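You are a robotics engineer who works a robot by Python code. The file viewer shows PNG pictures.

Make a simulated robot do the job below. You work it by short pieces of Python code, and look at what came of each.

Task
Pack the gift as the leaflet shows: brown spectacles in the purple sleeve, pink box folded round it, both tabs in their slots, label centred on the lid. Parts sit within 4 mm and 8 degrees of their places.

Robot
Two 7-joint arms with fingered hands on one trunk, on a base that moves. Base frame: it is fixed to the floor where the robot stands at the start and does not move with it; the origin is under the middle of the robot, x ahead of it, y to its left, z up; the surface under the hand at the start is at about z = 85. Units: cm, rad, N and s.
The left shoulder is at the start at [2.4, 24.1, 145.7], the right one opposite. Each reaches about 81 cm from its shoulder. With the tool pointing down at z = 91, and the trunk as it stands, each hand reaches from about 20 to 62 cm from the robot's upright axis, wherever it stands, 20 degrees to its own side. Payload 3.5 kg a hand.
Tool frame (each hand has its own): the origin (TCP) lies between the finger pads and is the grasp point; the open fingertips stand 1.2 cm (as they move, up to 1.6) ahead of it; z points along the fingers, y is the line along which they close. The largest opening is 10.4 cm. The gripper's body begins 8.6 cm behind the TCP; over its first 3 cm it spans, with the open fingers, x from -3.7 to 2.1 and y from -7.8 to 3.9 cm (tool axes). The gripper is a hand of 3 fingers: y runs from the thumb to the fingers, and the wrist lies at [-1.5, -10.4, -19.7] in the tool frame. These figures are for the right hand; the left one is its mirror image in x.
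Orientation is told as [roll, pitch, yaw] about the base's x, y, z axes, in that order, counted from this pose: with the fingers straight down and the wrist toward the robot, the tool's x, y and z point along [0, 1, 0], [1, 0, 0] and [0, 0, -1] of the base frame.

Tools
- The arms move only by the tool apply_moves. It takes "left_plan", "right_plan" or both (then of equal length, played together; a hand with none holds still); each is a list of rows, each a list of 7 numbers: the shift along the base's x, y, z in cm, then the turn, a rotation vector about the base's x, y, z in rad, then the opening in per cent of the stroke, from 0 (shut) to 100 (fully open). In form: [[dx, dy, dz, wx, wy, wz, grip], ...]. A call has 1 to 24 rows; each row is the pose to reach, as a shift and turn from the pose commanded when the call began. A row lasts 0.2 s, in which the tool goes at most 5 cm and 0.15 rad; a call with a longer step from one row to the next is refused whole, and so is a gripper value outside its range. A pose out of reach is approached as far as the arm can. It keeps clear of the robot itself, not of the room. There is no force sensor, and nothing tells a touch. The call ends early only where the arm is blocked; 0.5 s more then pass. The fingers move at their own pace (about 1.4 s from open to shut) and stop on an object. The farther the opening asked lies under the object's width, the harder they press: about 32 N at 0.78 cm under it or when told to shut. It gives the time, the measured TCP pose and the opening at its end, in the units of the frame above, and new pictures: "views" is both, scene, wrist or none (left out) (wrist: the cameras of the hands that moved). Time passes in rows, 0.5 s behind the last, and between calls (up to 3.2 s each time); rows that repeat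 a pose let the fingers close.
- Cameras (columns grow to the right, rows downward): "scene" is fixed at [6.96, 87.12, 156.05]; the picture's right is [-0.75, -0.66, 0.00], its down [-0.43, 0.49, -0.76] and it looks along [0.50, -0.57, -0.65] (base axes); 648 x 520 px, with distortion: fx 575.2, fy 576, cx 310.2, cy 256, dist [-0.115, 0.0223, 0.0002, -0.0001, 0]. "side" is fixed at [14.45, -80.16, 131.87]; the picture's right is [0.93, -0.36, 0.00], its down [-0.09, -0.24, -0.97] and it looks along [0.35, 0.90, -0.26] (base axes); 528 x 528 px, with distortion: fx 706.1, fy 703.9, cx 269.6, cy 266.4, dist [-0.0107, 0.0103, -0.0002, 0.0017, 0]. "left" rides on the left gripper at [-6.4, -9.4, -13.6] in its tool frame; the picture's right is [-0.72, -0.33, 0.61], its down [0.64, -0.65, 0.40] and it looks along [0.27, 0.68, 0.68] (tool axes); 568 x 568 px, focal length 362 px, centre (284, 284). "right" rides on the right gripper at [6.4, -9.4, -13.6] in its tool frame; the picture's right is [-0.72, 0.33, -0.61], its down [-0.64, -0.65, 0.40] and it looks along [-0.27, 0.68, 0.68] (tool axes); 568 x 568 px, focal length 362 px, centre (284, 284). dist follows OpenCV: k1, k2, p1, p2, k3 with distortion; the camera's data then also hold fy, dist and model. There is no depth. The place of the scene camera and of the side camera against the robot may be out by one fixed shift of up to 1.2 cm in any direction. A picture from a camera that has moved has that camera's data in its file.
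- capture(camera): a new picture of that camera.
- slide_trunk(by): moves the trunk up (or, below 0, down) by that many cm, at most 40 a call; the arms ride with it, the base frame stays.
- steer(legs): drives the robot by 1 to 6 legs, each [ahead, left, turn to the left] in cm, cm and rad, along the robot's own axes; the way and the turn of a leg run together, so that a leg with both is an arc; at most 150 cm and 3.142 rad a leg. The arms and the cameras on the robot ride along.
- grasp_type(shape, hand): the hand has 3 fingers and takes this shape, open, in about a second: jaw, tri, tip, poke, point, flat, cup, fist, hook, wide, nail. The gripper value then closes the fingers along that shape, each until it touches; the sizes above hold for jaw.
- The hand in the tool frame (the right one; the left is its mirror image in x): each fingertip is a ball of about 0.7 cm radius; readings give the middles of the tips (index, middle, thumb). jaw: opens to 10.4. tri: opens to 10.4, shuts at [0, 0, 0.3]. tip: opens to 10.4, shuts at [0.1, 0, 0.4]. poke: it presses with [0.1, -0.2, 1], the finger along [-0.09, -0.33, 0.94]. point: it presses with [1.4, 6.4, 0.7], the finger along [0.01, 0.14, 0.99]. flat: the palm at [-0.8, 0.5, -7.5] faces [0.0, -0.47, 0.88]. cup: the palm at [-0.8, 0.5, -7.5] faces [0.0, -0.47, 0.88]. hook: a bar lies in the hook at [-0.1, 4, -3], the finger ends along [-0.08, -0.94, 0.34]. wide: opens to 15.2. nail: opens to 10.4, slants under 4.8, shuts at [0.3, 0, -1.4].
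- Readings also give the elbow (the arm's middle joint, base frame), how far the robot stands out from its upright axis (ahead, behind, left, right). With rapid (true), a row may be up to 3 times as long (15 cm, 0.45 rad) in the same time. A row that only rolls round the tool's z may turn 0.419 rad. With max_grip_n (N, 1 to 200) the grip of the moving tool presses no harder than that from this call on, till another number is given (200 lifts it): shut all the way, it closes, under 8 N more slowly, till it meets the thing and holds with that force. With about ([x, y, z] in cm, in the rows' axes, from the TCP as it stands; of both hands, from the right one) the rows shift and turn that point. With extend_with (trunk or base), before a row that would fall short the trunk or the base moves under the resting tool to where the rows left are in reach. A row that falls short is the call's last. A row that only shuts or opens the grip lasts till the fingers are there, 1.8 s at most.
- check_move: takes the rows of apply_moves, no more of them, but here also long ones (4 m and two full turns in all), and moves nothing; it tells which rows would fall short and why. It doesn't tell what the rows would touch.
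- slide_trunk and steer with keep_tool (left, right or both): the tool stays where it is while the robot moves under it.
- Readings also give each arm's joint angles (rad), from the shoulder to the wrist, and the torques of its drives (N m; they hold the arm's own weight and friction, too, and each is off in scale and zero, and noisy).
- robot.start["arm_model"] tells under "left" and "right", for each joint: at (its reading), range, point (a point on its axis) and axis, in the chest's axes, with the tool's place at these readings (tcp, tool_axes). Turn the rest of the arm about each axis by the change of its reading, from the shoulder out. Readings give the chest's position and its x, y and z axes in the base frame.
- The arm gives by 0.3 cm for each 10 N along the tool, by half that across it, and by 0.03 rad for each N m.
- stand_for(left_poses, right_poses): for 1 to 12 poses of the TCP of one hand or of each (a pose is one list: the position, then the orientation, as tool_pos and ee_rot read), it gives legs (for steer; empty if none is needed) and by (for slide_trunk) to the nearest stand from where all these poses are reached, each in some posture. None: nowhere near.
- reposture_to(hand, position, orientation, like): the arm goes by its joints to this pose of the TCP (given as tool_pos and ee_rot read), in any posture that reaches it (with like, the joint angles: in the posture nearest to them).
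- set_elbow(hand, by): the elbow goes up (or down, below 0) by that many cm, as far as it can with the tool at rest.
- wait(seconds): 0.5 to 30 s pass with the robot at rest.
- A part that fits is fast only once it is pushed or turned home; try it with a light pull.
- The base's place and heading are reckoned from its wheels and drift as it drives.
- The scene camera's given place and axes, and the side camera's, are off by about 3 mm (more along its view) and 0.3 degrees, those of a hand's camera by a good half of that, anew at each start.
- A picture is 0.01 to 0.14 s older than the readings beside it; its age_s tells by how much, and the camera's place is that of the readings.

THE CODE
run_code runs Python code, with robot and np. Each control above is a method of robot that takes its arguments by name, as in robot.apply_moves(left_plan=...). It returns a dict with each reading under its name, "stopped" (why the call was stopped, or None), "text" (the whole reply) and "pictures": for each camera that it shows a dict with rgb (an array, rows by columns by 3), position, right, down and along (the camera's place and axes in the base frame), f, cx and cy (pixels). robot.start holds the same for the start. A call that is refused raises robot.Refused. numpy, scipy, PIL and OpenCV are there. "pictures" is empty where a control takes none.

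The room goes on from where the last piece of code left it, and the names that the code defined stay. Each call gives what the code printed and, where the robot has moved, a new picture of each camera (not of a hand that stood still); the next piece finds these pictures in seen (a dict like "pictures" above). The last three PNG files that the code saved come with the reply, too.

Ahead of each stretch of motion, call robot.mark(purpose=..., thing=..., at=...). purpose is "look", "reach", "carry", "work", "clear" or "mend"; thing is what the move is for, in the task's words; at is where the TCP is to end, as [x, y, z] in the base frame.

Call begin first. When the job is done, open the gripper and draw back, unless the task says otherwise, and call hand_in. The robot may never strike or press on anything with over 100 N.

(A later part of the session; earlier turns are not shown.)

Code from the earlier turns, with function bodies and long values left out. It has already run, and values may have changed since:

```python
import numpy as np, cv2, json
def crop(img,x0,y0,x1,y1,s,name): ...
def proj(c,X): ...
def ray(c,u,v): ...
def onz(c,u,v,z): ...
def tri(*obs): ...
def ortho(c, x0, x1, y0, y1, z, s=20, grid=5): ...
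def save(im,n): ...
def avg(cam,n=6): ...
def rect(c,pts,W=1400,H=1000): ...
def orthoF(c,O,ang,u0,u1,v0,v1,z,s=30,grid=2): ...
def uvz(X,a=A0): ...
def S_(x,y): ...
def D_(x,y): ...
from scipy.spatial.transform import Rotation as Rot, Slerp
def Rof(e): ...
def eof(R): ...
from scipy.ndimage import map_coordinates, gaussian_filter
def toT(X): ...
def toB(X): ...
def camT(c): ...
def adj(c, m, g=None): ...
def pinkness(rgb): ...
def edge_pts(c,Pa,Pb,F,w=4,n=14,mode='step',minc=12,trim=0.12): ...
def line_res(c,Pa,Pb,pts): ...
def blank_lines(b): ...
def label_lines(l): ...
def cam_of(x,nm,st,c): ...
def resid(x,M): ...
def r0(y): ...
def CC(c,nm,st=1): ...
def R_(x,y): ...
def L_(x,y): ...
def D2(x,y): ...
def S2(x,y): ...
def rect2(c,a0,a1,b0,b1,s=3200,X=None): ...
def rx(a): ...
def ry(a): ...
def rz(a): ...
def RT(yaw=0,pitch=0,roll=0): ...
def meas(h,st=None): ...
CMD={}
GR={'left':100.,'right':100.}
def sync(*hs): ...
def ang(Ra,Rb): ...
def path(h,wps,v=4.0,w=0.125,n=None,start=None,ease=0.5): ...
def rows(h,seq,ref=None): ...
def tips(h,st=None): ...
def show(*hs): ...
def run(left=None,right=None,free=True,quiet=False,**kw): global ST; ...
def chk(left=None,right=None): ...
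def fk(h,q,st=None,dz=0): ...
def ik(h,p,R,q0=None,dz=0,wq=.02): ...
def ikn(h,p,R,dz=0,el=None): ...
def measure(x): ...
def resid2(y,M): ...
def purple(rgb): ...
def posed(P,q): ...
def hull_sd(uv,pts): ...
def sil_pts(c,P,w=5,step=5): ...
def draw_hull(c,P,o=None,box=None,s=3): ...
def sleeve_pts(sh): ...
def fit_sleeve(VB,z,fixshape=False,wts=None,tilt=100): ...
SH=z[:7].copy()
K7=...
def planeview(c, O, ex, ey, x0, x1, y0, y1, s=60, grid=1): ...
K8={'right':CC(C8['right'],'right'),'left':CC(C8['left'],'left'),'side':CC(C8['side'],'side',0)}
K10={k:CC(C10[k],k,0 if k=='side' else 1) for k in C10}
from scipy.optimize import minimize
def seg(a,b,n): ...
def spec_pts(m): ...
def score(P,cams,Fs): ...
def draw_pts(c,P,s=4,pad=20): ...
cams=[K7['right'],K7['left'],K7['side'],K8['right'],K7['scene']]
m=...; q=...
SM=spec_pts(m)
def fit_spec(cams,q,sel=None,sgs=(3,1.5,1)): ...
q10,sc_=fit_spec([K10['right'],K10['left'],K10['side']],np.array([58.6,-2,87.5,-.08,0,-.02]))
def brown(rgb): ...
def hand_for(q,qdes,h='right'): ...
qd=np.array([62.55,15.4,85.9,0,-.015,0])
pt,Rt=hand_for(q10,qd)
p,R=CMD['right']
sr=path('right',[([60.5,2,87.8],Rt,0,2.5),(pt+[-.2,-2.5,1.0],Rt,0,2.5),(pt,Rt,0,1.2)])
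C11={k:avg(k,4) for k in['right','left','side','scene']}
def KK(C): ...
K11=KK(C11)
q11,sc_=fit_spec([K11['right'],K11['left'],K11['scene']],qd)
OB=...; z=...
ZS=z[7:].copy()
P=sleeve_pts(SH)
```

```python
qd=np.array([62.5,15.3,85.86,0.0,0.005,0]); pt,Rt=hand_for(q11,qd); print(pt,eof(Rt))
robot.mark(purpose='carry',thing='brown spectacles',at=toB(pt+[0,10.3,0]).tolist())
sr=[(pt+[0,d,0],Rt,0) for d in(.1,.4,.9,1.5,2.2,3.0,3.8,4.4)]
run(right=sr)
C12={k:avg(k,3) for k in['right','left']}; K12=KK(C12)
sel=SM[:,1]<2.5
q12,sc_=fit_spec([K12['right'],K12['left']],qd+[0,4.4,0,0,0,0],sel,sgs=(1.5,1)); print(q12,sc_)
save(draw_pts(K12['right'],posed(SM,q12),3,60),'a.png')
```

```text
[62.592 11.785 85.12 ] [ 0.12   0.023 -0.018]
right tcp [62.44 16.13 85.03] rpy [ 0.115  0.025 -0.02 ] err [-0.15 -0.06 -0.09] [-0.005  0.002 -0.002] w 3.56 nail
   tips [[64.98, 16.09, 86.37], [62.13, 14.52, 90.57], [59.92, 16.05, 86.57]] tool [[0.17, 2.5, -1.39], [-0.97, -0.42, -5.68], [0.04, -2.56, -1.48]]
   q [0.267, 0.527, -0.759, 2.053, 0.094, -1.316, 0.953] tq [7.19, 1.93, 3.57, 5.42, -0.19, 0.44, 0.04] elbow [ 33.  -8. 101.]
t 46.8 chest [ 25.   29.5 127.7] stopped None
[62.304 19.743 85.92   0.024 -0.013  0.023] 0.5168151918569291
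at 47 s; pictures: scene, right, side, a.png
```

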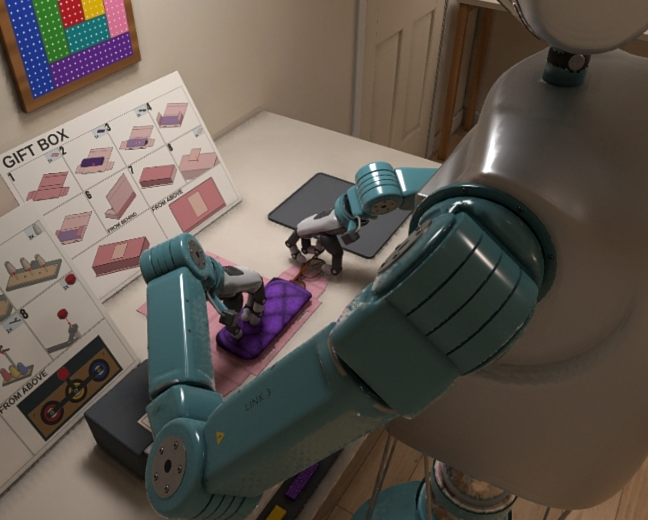

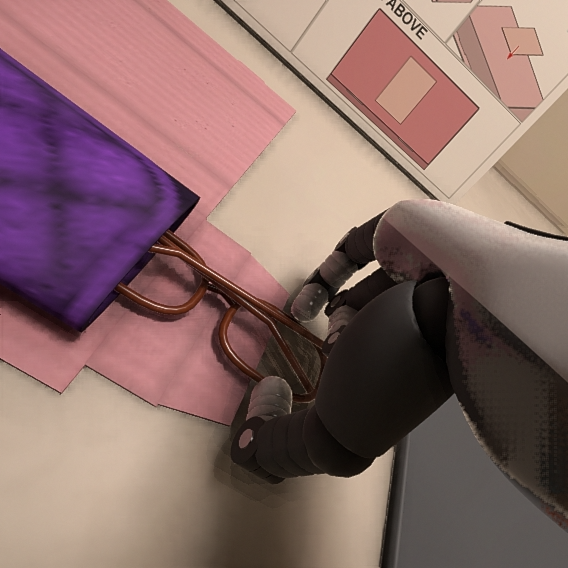

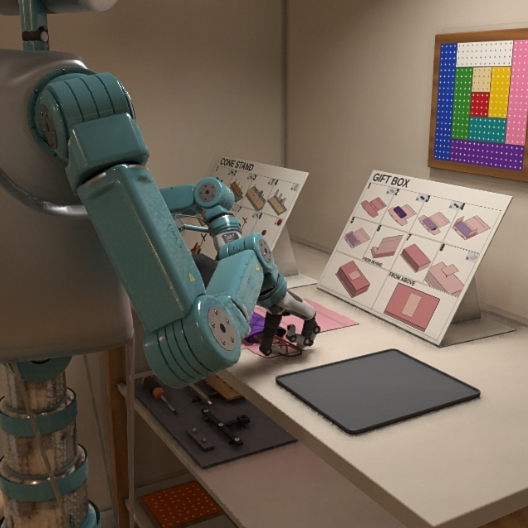

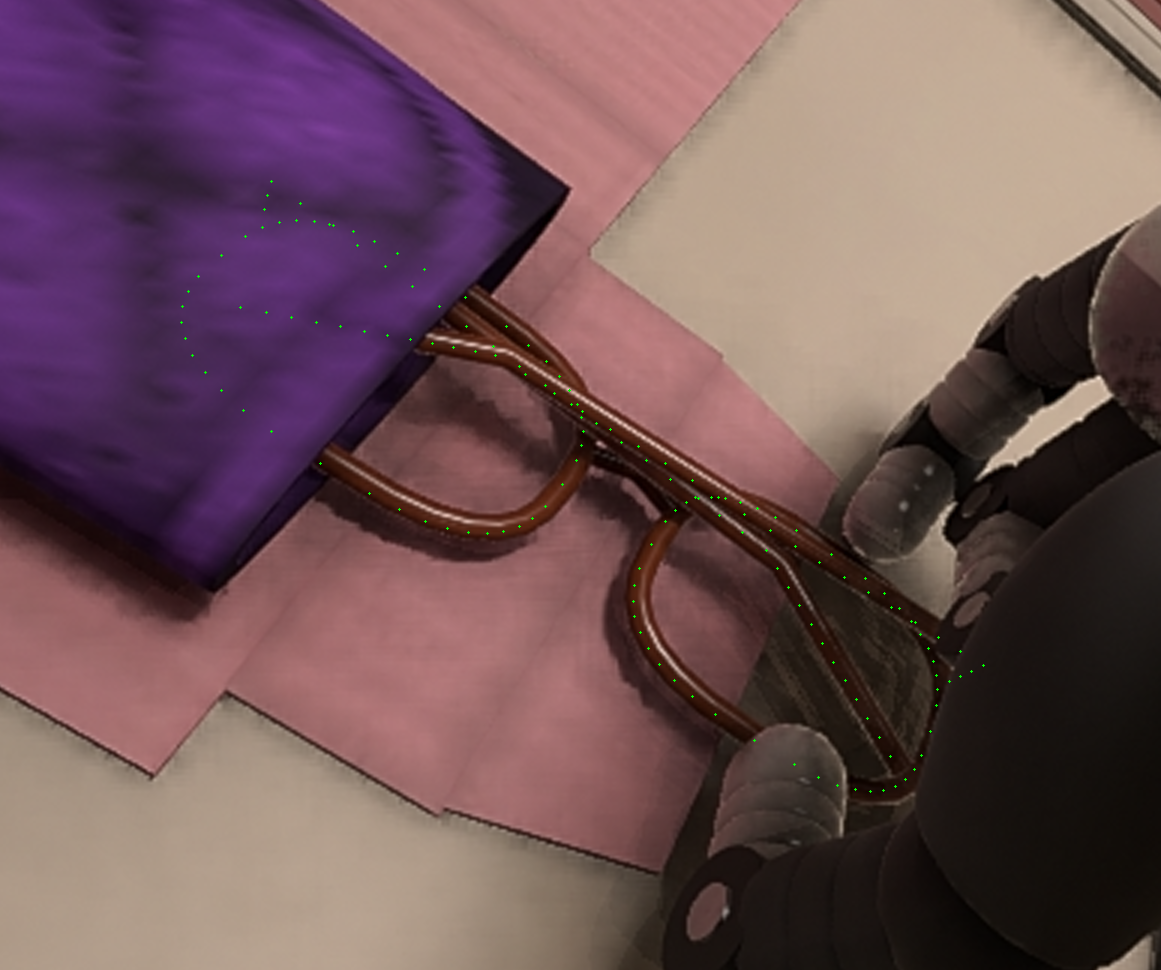

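```python
p,R=CMD['right']; e=np.array([62.6,22.05,85.05])
sr=[(p+(e-p)*[min(1,2.5*s),s,min(1,2.5*s)],R,0) for s in(.08,.22,.38,.54,.7,.84,.95,1)]
run(right=sr)
C13={k:avg(k,3) for k in['right','left']}; K13=KK(C13)
sel=SM[:,1]<-2.8
save(draw_pts(K13['right'],posed(SM,qd+[0,10.27,-.05,0,0,0]),3,60),'a.png')
```

```text
right tcp [62.61 22.01 85.24] rpy [ 0.115  0.025 -0.019] err [ 0.01 -0.04  0.19] [-0.     0.     0.001] w 3.53 nail
   tips [[65.15, 21.97, 86.58], [62.45, 20.46, 90.81], [60.05, 22.25, 86.82]] tool [[0.17, 2.5, -1.39], [-0.9, -0.27, -5.71], [0.36, -2.6, -1.48]]
   q [0.311, 0.353, -0.841, 1.979, -0.019, -1.396, 0.972] tq [7.13, -0.13, 3.21, 5.24, -0.32, 0.54, 0.09] elbow [ 35.  -3. 100.]
t 48.6 chest [ 25.   29.5 127.7] stopped None
at 49 s; pictures: scene, right, left, side, a.png
```

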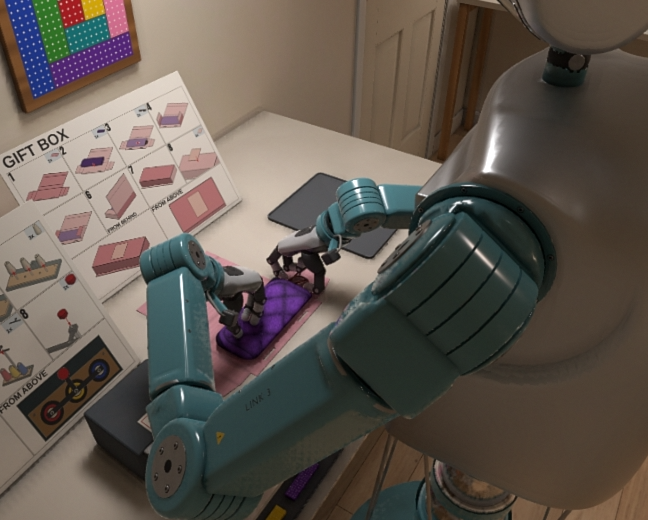

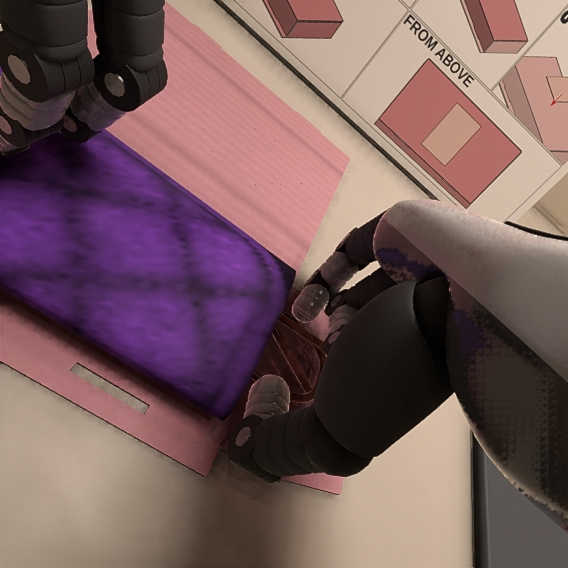

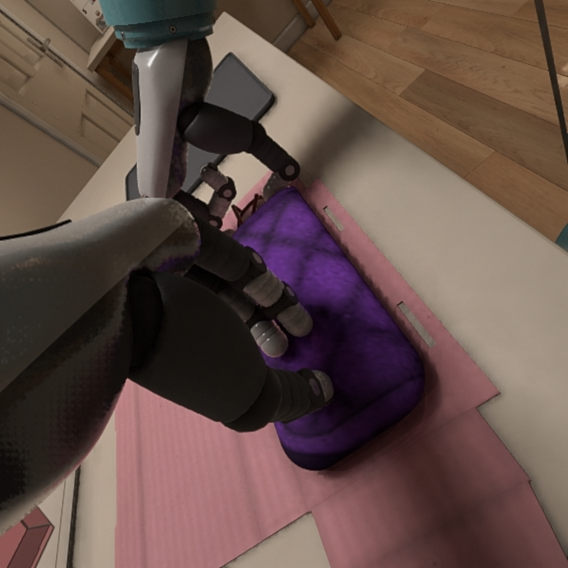

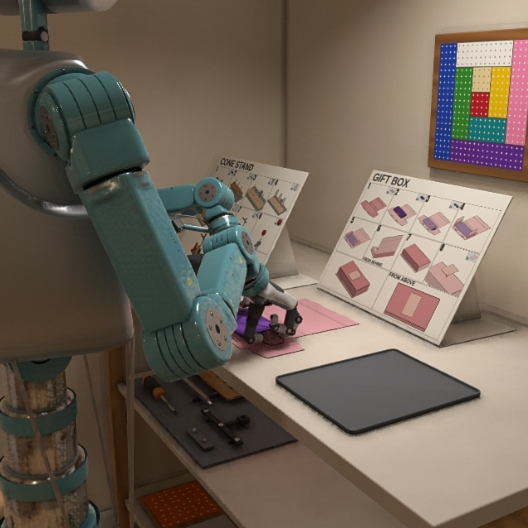

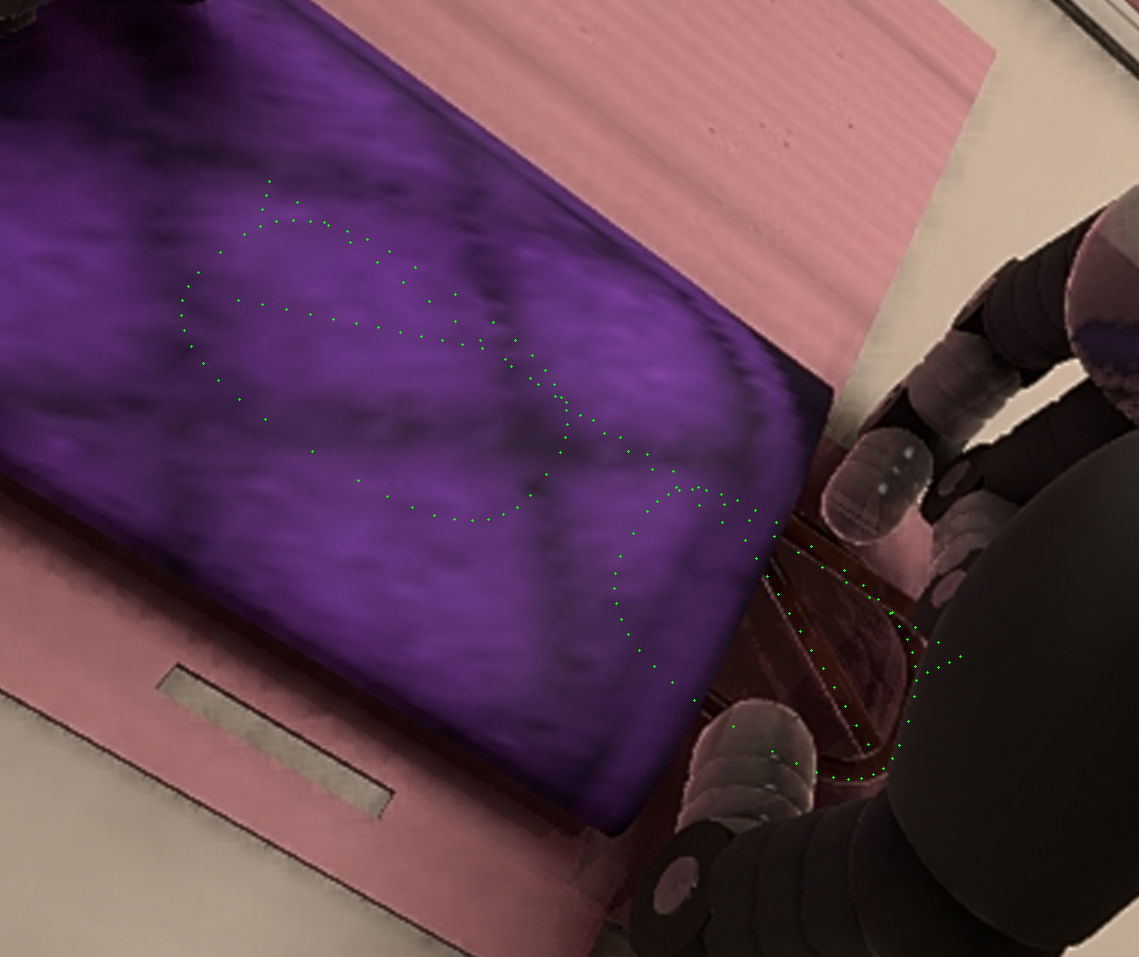

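```python
p,R=CMD['right']; p1=p+[0,0,-.3]
robot.mark(purpose='clear',thing='brown spectacles',at=toB([62.5,17,90]).tolist())
run(right=[(p+[0,0,-.2],R,0),(p1,R,0)],free=False,quiet=True)
run(right=[(p1,R,47),(p1,R,47),(p1+[0,-.4,.5],R,47),(p1+[0,-1.5,2],R,47),(p1+[0,-3.5,4],R,47),(p1+[0,-5,5],R,47)],max_grip_n=200)
C14={k:avg(k,4) for k in['right','left','side','scene']}; K14=KK(C14)
save(orthoF(K14['right'],(0,0),0,55,69,15,29,85.6,70,1),'a.png')
crop(C14['side']['rgb'],215,295,335,365,9,'b.png')
```

```text
right tcp [62.51 17.25 89.99] rpy [ 0.117  0.023 -0.017] err [-0.1   0.24  0.05] [ 0.002 -0.002  0.002] w 4.84 nail
   tips [[65.56, 17.07, 91.28], [62.22, 15.84, 94.6], [59.4, 17.26, 91.45]] tool [[0.03, 3.02, -1.37], [-0.87, -0.37, -4.74], [0.12, -3.14, -1.38]]
   q [0.326, 0.494, -0.733, 2.164, 0.138, -1.492, 0.93] tq [8.13, 0.82, 3.18, 4.62, -0.32, 0.36, 0.09] elbow [ 36.  -7. 101.]
t 52.0 chest [ 25.   29.5 127.7] stopped None
at 52 s; pictures: scene, right, side, a.png, b.png
```

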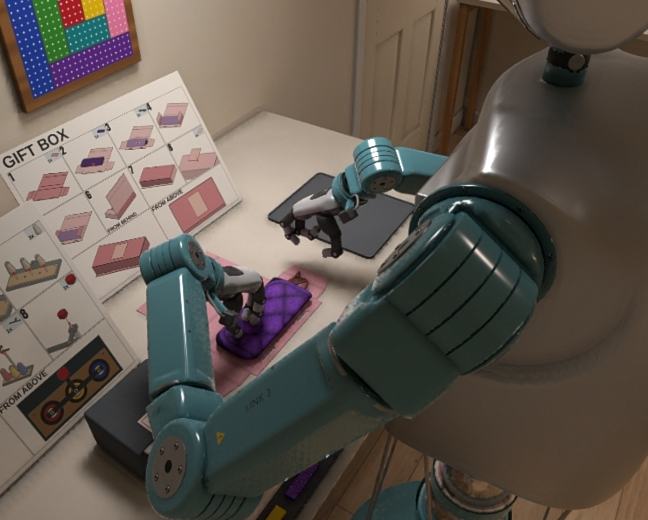

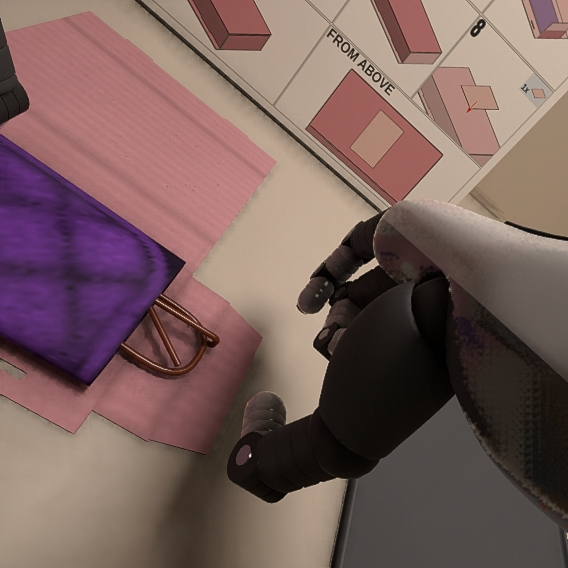

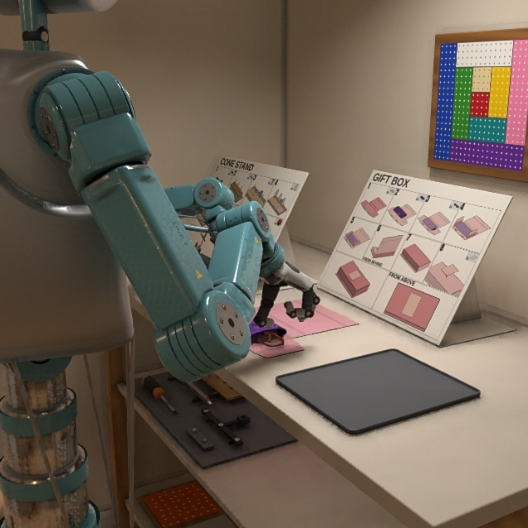

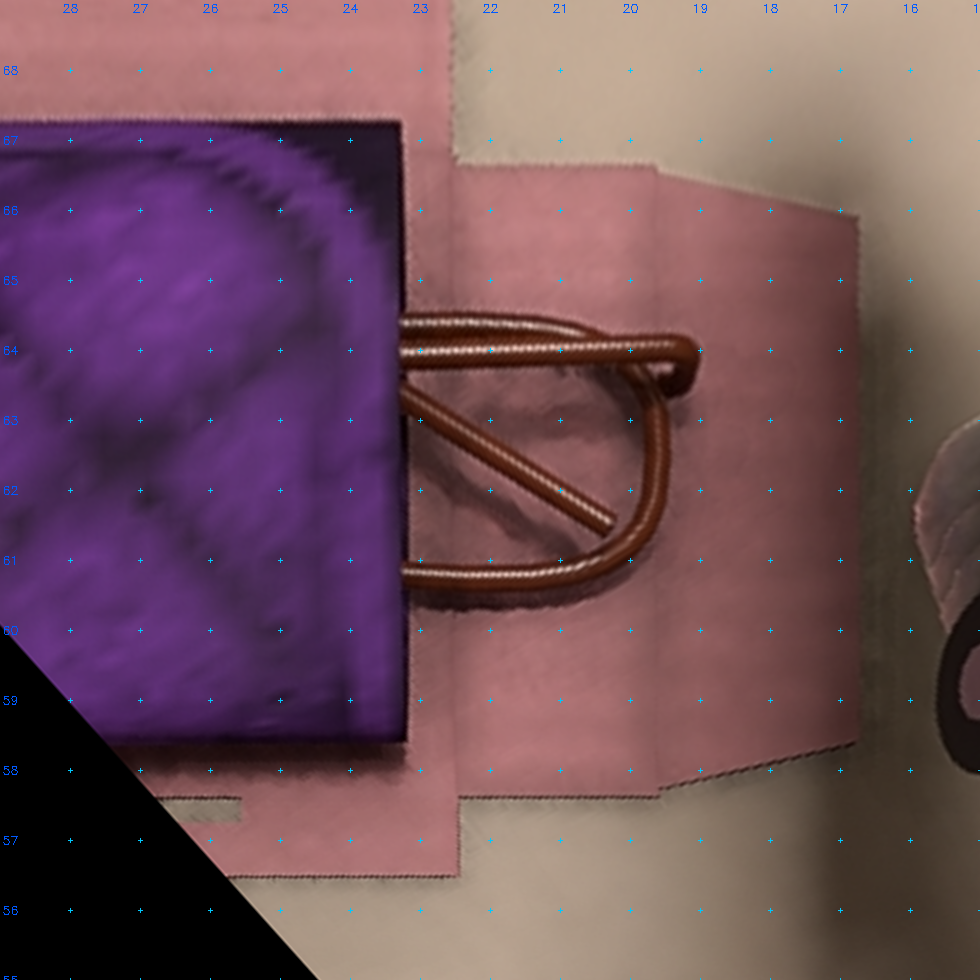

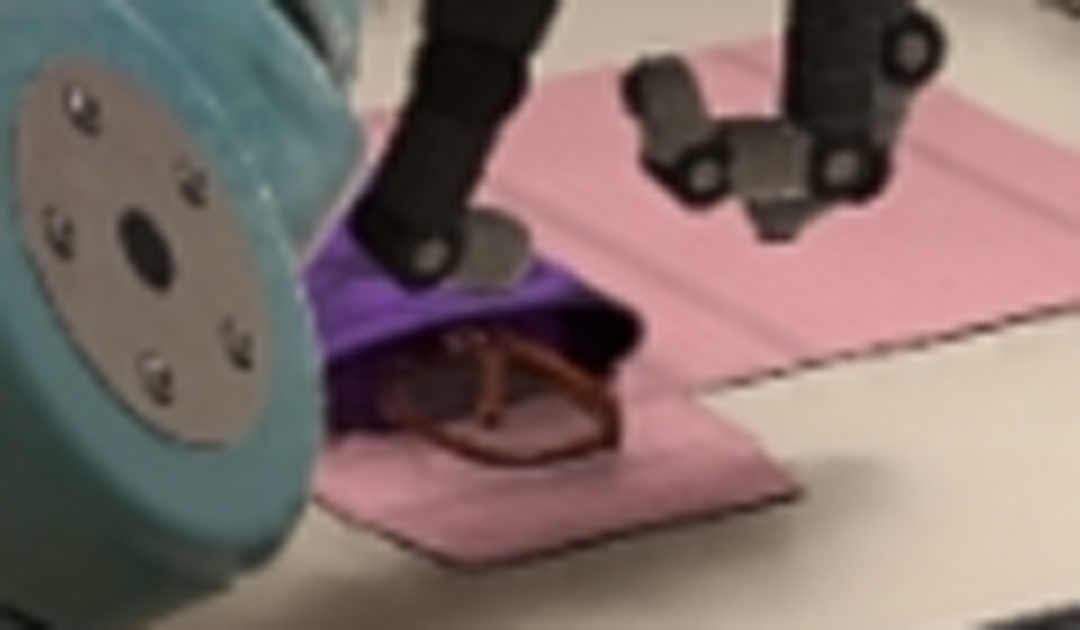

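```python
robot.mark(purpose='reach',thing='brown spectacles',at=toB([61.1,16,93]).tolist())
ST=robot.grasp_type(shape='point',hand='right'); sync('right'); GR['right']=100; show('right')
TIP=np.array(ST['right_fingertips'][0])
Rsup=np.array([[1,0,0],[0,0,1],[0,-1,0.]])   # x=+u, y=down, z=+v
def sup(incl,yaw=0): return rz(yaw)@rx(-(incl-0.14))@Rsup     # incl: how far the fingertip points down
def tipto(t,R,tip=None): return np.array(t,float)-R@(TIP if tip is None else tip)
Rq=sup(0.12); pq=tipto([62.5,16.8,87.6],Rq)
p,R=CMD['right']; Rm=Slerp([0,1],Rot.from_matrix([R,Rq]))(.5).as_matrix()
sr=path('right',[(tipto([65.5,15,90.5],Rm),Rm,100),(pq,Rq,100)],w=.14)
print(len(sr),pq); chk(right=sr)
for p,R,g in sr[::3]: print((p+R@TIP).round(1),(p+R@[0,-5,0]).round(1),(p+R@[6.4,-9.4,-13.6]).round(1))
```

```text
right tcp [62.68 17.25 89.94] rpy [ 0.117  0.023 -0.017] err [0. 0. 0.] [0. 0. 0.] w 0.0 point
   tips [[68.96, 18.49, 89.99], [61.99, 15.76, 95.01], [66.06, 18.59, 92.71]] tool [[1.36, 6.25, -0.04], [-0.9, -0.78, -5.19], [1.72, 3.29, -2.66]]
   q [0.328, 0.49, -0.735, 2.162, 0.134, -1.496, 0.932] tq [7.14, 1.84, 3.66, 4.4, -0.29, 0.41, 0.03] elbow [ 36.  -7. 101.]
t 53.6 chest [ 25.   29.5 127.7] stopped None
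17 [61.14  16.715 93.85 ]
every row is in reach
right fingertips at the last pose, as now bent (base frame): [[59.3, 25.8, 87.5], [57.9, 20.2, 94.5], [60.2, 23.3, 90.5]]
[68.7 18.  90.3] [57.4 17.4 90.9] [ 54.4  21.7 105.7]
[67.5 16.5 91.1] [56.7 17.5 94. ] [ 57.3  19.2 109.6]
[66.1 15.3 91. ] [56.7 17.6 96.8] [ 61.   15.4 111.7]
[64.9 15.  89.8] [57.8 17.5 98.2] [ 64.6  10.9 110.7]
[63.6 15.4 88.6] [59.2 17.1 98.9] [ 66.7   6.6 107.7]
[62.7 16.4 87.8] [60.7 16.7 98.9] [ 67.5   3.6 104.1]
at 54 s; pictures: scene, right, side
```

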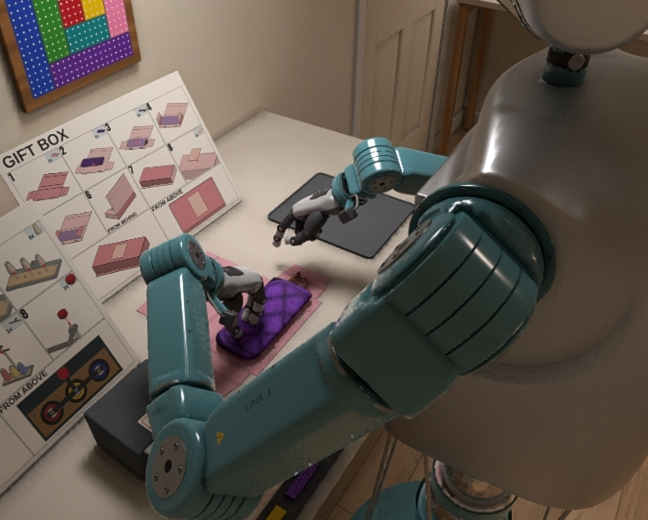

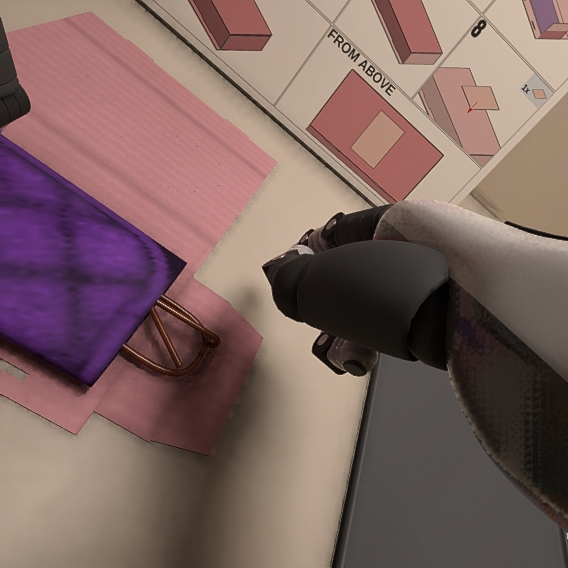

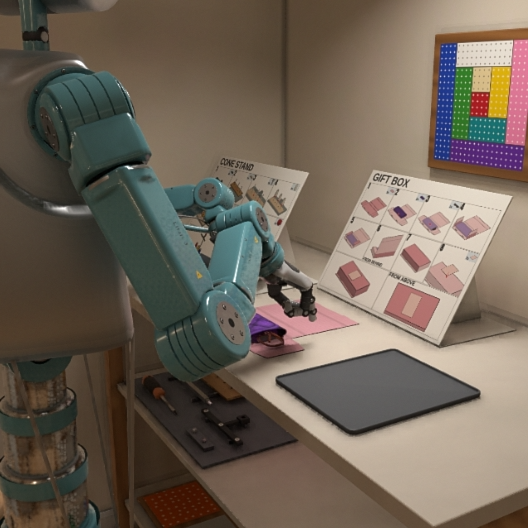

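```python
run(right=sr)
C15={k:avg(k,4) for k in['right','left','side','scene']}; K15=KK(C15)
t=tips('right')[0]
save(planeview(K15['scene'],[t[0],0,0],[0,-1,0],[0,0,1],-28,0,83,102,40),'a.png')
save(planeview(K15['side'],[t[0],0,0],[0,-1,0],[0,0,1],-28,0,83,102,40),'b.png')
```

```text
right tcp [61.2  16.45 93.88] rpy [-2.775  1.548  1.939] err [ 0.06 -0.27  0.03] [0.001 0.008 0.002] w 0.0 point
   tips [[62.5, 16.55, 87.62], [60.36, 10.63, 94.47], [62.96, 13.87, 90.67]] tool [[1.36, 6.25, -0.04], [-0.85, -0.71, -5.8], [1.79, 3.14, -2.65]]
   q [0.164, 0.325, -0.005, 1.759, 1.288, -1.676, 1.829] tq [7.32, 2.75, 2.7, 4.95, 0.79, 0.25, -0.02] elbow [32. -4. 99.]
t 57.4 chest [ 25.   29.5 127.6] stopped None
at 57 s; pictures: scene, right, side, a.png, b.png
```

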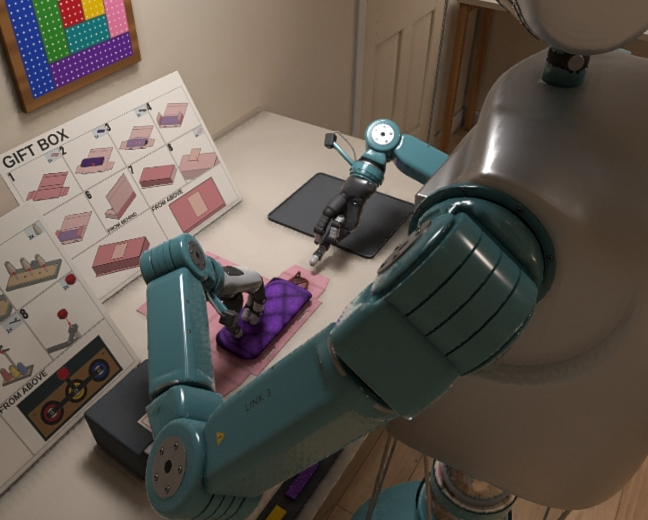

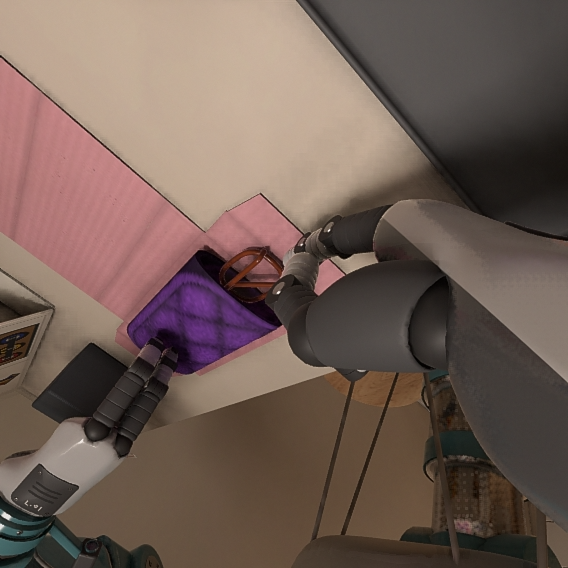

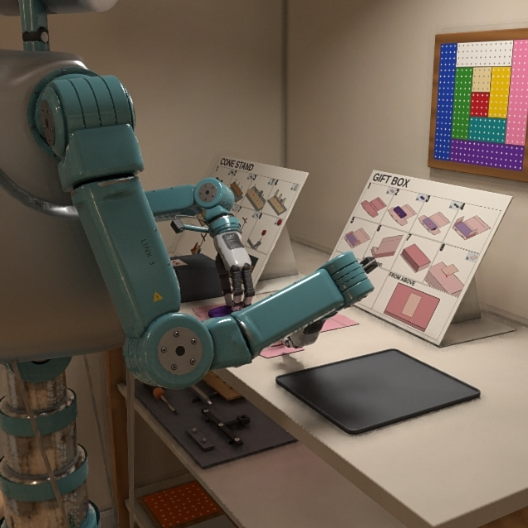

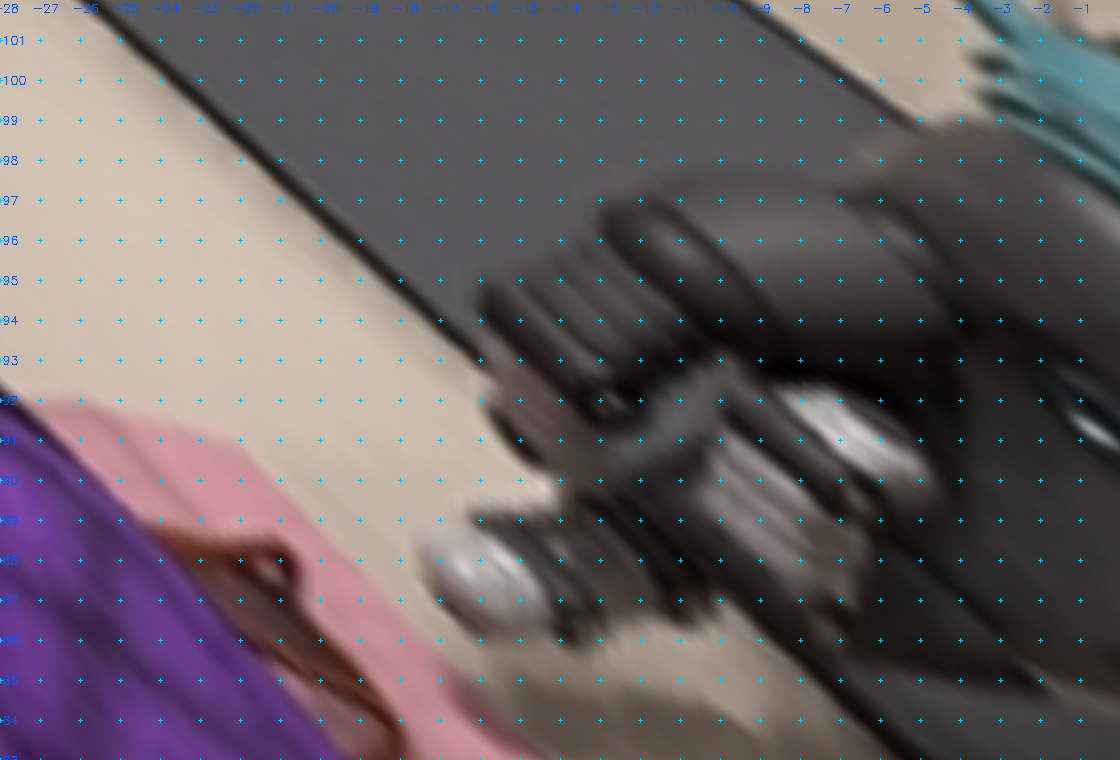

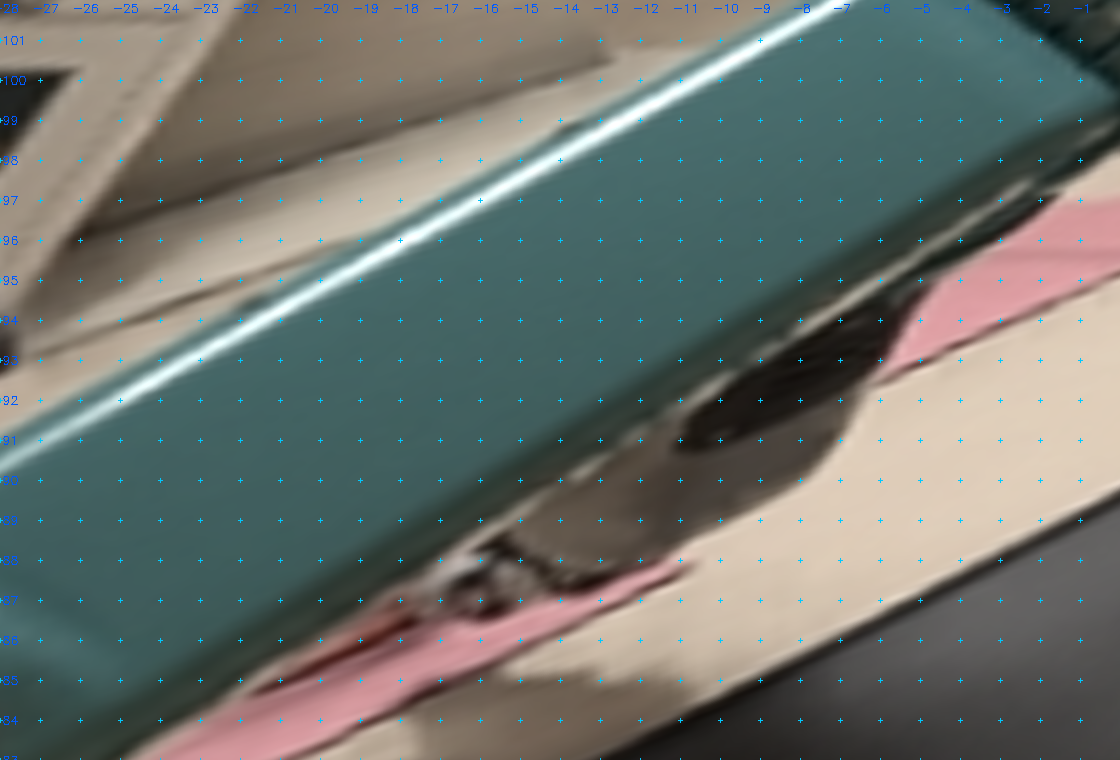

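```python
p,R=meas('right')
for n,(a,b) in {'dip':(302,241),'pip':(327,225)}.items():
    o,d=ray(K15['right'],a,b); o=(o-p)@R; d=d@R; print(n,o+d*(2.0-o[0])/d[0])
Rq=sup(0.08)
robot.mark(purpose='work',thing='brown spectacles',at=toB(tipto([62.6,25.2,86.22],Rq)).tolist())
sr=[(tipto(t,Rq),Rq,100) for t in([62.55,17.1,86.9],[62.6,17.8,86.35],[62.6,18.5,86.22],[62.6,19.2,86.22],[62.6,19.9,86.22],[62.6,20.6,86.22],[62.6,21.3,86.22],[62.6,21.8,86.22])]
run(right=sr)
C16={k:avg(k,4) for k in['right','left']}; K16=KK(C16)
crop(C16['right']['rgb'],200,170,380,370,6,'a.png')
save(orthoF(K16['right'],(0,0),0,56,69,16,30,85.65,70,1),'b.png')
```

```text
dip [ 2.     5.83  -1.946]
pip [ 2.     5.408 -4.043]
right tcp [61.08 21.58 92.36] rpy [3.041 1.514 1.471] err [-0.16  0.12 -0.1 ] [-0.003 -0.006  0.001] w 0.0 point
   tips [[62.48, 21.9, 86.13], [60.23, 15.75, 92.74], [62.89, 19.12, 89.09]] tool [[1.36, 6.25, -0.04], [-0.85, -0.71, -5.8], [1.79, 3.14, -2.65]]
   q [0.157, 0.234, -0.089, 1.735, 1.215, -1.59, 1.815] tq [6.76, 1.08, 1.66, 5.39, 0.74, 0.25, 0.01] elbow [32. -1. 98.]
t 59.5 chest [ 25.   29.5 127.6] stopped None
at 59 s; pictures: scene, right, side, a.png, b.png
```

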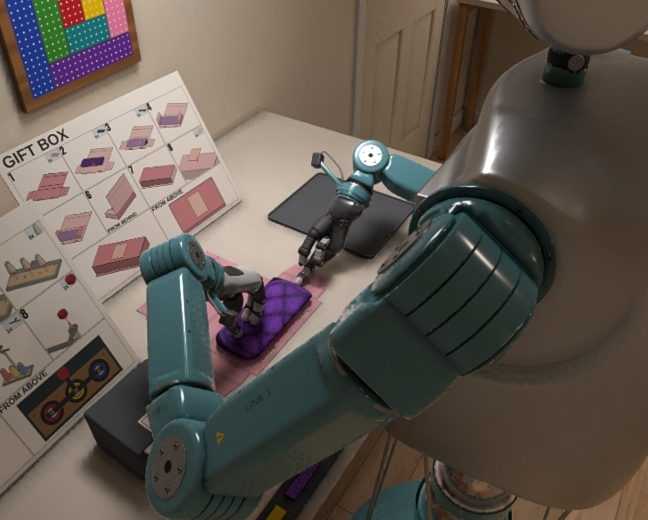

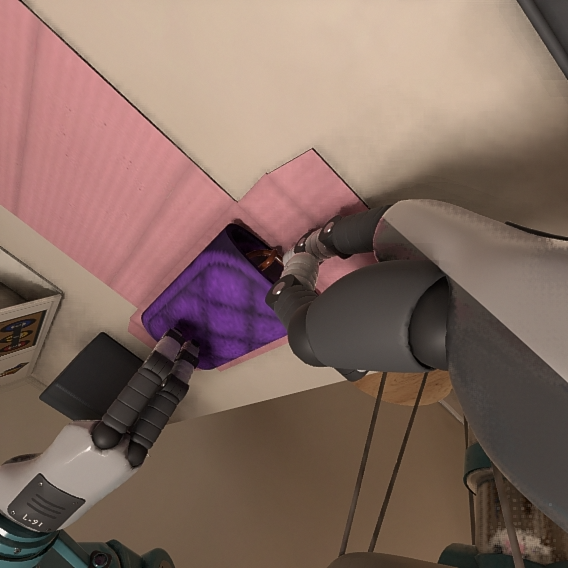

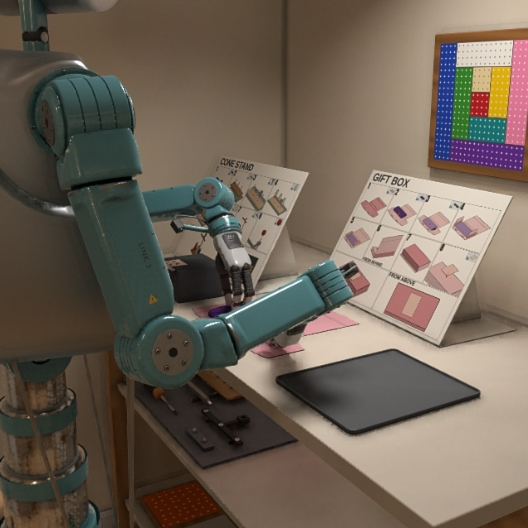

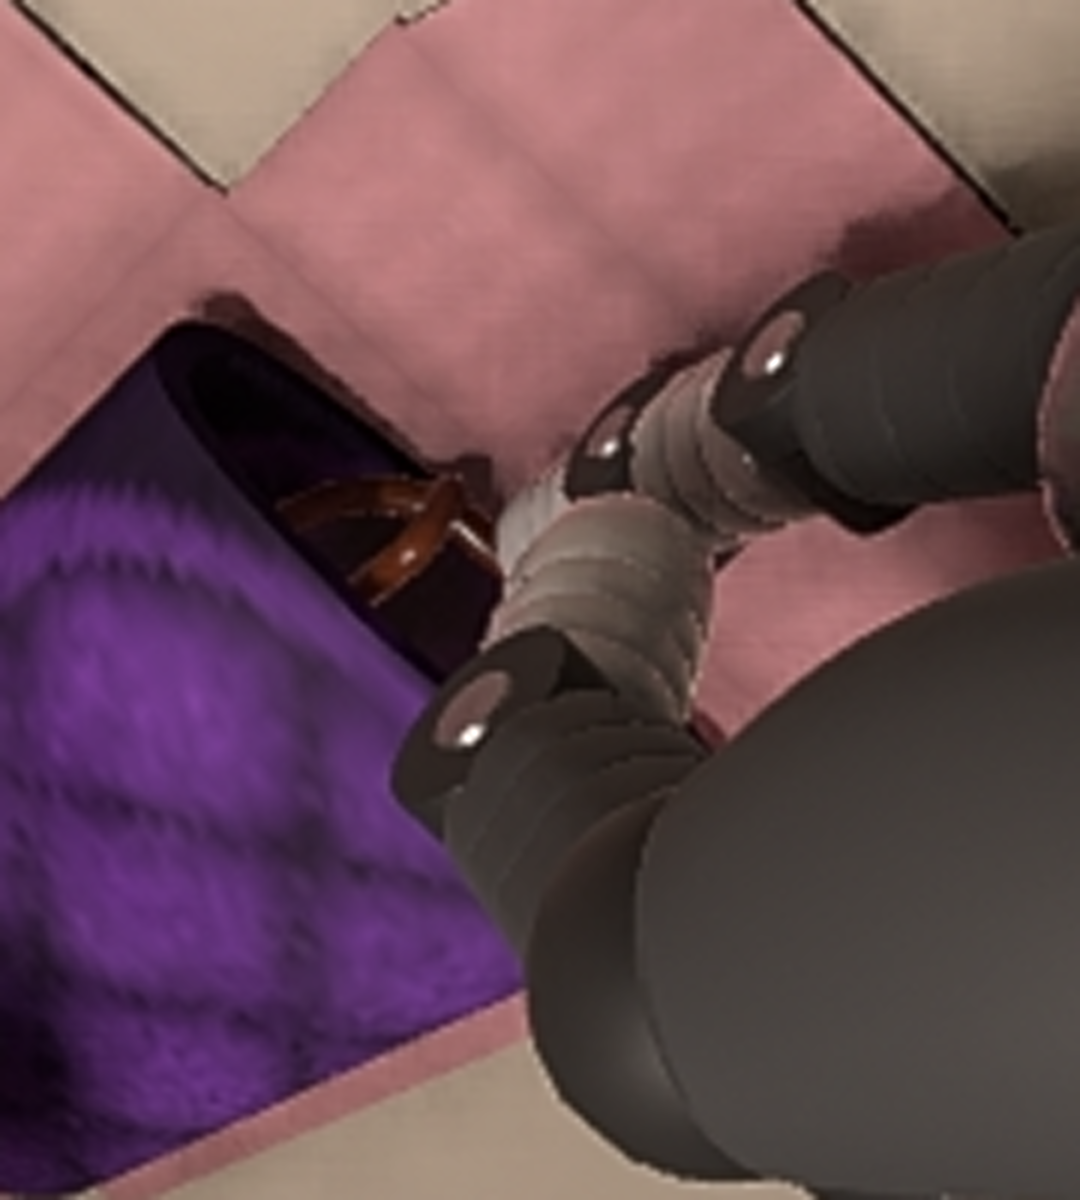

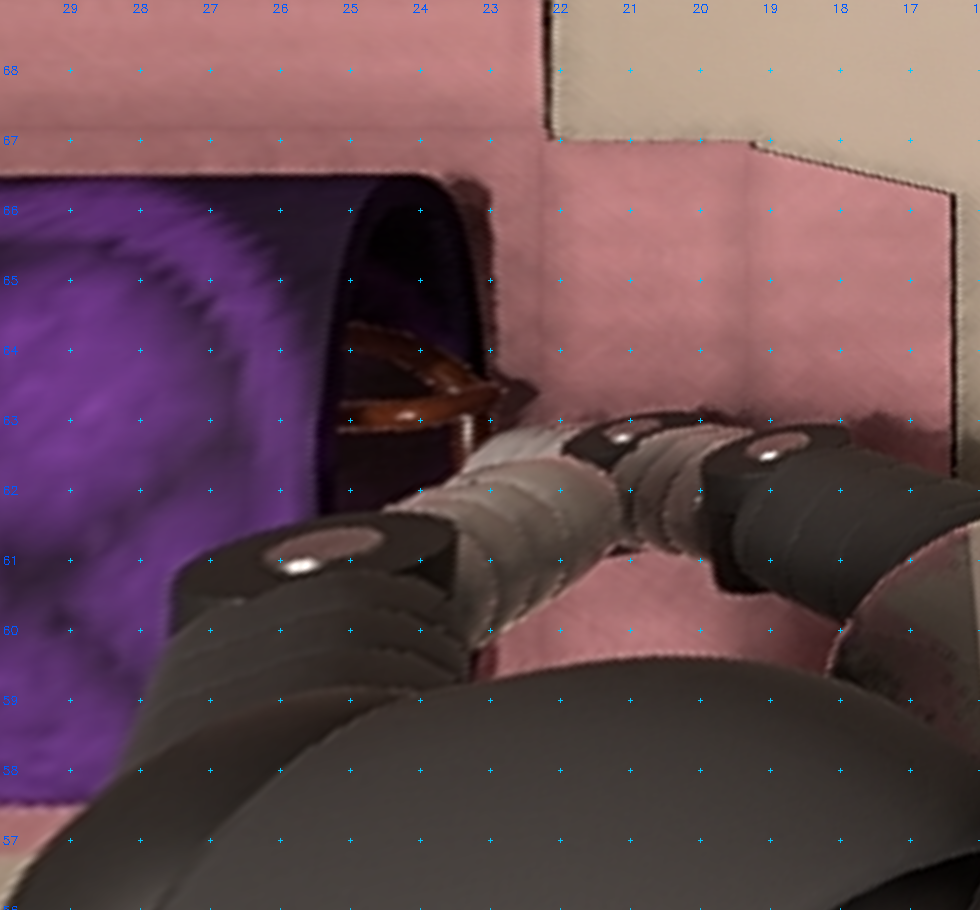

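```python
sr=[(tipto(t,Rq),Rq,100) for t in([62.52,22.3,86.18],[62.55,22.9,86.2],[62.55,23.5,86.2],[62.55,24.1,86.2],[62.55,24.5,86.2],[62.55,24.68,86.2])]
run(right=sr)
C17={k:avg(k,5) for k in['right','left']}; K17=KK(C17)
im=orthoF(K17['right'],(0,0),0,56,69,16,30,85.65,70,1); save(im,'b.png')
```

```text
right tcp [61.35 24.47 92.54] rpy [3.124 1.508 1.556] err [0.16 0.12 0.1 ] [ 0.003 -0.001  0.003] w 0.0 point
   tips [[62.57, 24.9, 86.34], [60.51, 18.63, 92.88], [63.15, 22.02, 89.24]] tool [[1.22, 6.22, 0.04], [-0.85, -0.71, -5.8], [1.79, 3.14, -2.65]]
   q [0.178, 0.237, -0.182, 1.733, 1.213, -1.515, 1.866] tq [6.89, 0.43, 2.27, 5.41, 0.7, 0.26, -0.03] elbow [32. -1. 99.]
t 60.9 chest [ 25.   29.5 127.7] stopped None
at 61 s; pictures: scene, right, side, b.png
```

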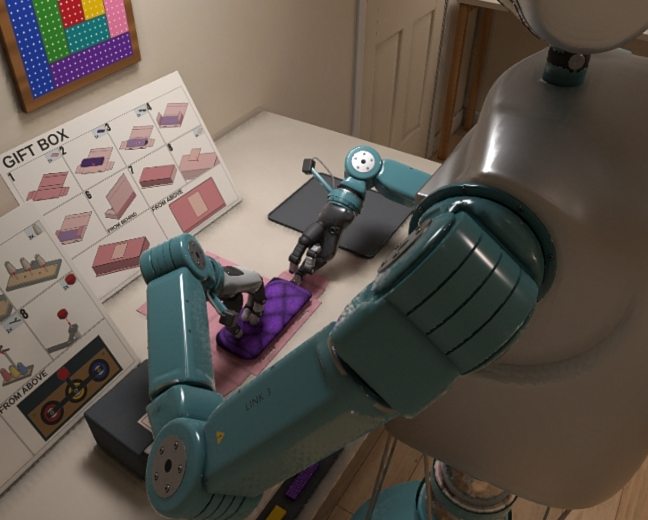

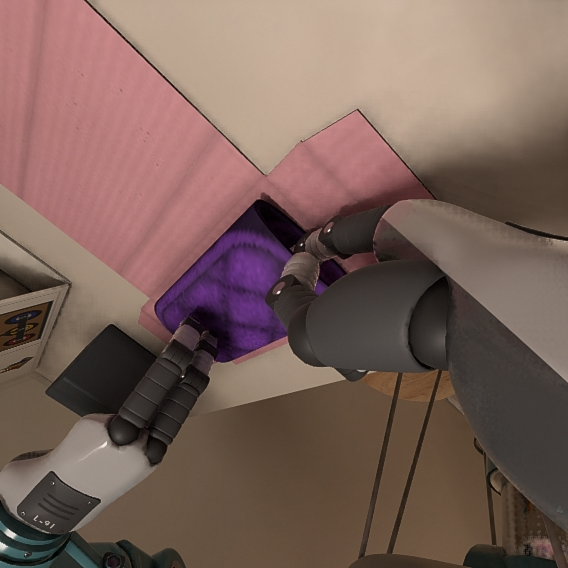

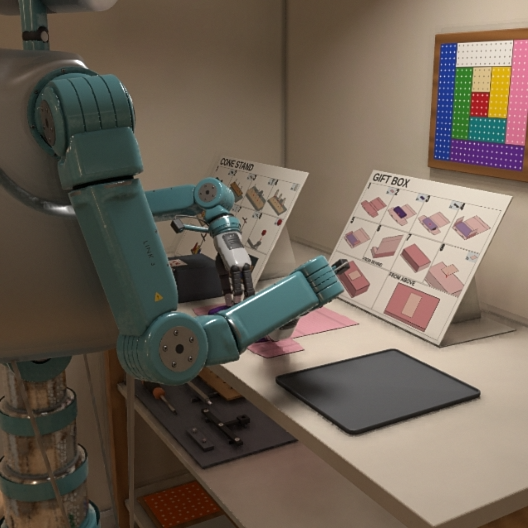

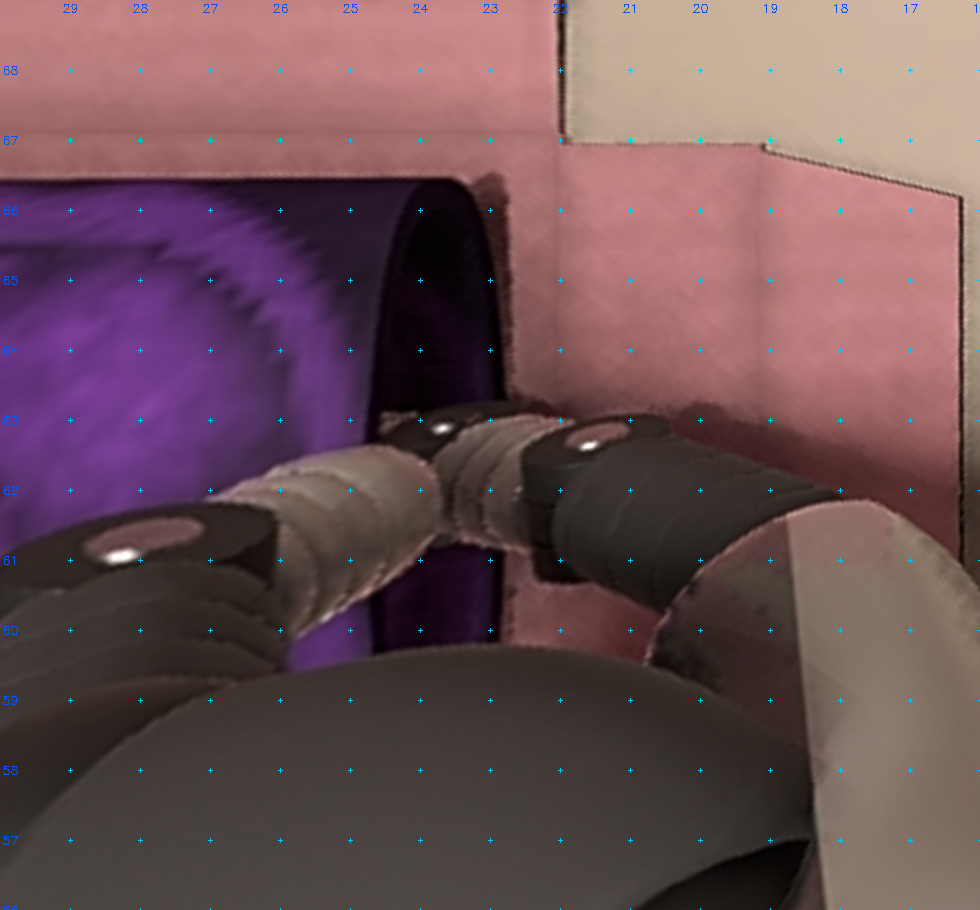

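```python
robot.mark(purpose='clear',thing='brown spectacles',at=toB(tipto([62.5,20,86.6],Rq)).tolist())
Rf=sup(0.2)
p,R=CMD['right']; t0=p+R@TIP
sr=[(tipto(t0+d,R),R,100) for d in([0,-.5,0],[0,-1.4,.03],[0,-2.6,.1],[0,-4.2,.25])]
run(right=sr,quiet=True)
robot.mark(purpose='reach',thing='pink box, right side flap',at=toB(tipto([62.4,15.5,85.85],Rf)).tolist())
sr=path('right',[(tipto([62.4,16.5,86.7],Rf),Rf,100,2),(tipto([62.4,15.3,86.15],Rf),Rf,100,.7)])
run(right=sr)
C18={k:avg(k,8) for k in['right','side']}; K18=KK(C18)
def boost(im,g=.55): return (255*(im/255.)**g).astype(np.uint8)
save(boost(orthoF(K18['right'],(0,0),0,56,69,14,30,85.65,70,1)),'a.png')
crop(boost(C18['right']['rgb']),200,200,340,340,8,'b.png')
```

```text
right tcp [60.88 15.71 92.54] rpy [-0.001  1.511 -1.576] err [-0.16 -0.01  0.15] [ 0.     0.    -0.004] w 0.0 point
   tips [[62.1, 15.37, 86.33], [60.01, 9.96, 93.6], [62.66, 12.87, 89.56]] tool [[1.22, 6.22, 0.04], [-0.85, -0.71, -5.8], [1.79, 3.14, -2.65]]
   q [0.157, 0.407, -0.077, 1.773, 1.276, -1.609, 1.845] tq [7.65, 4.06, 3.32, 4.7, 0.7, 0.14, 0.05] elbow [ 32.  -6. 100.]
t 63.7 chest [ 25.   29.5 127.7] stopped None
at 64 s; pictures: scene, right, side, a.png, b.png
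```

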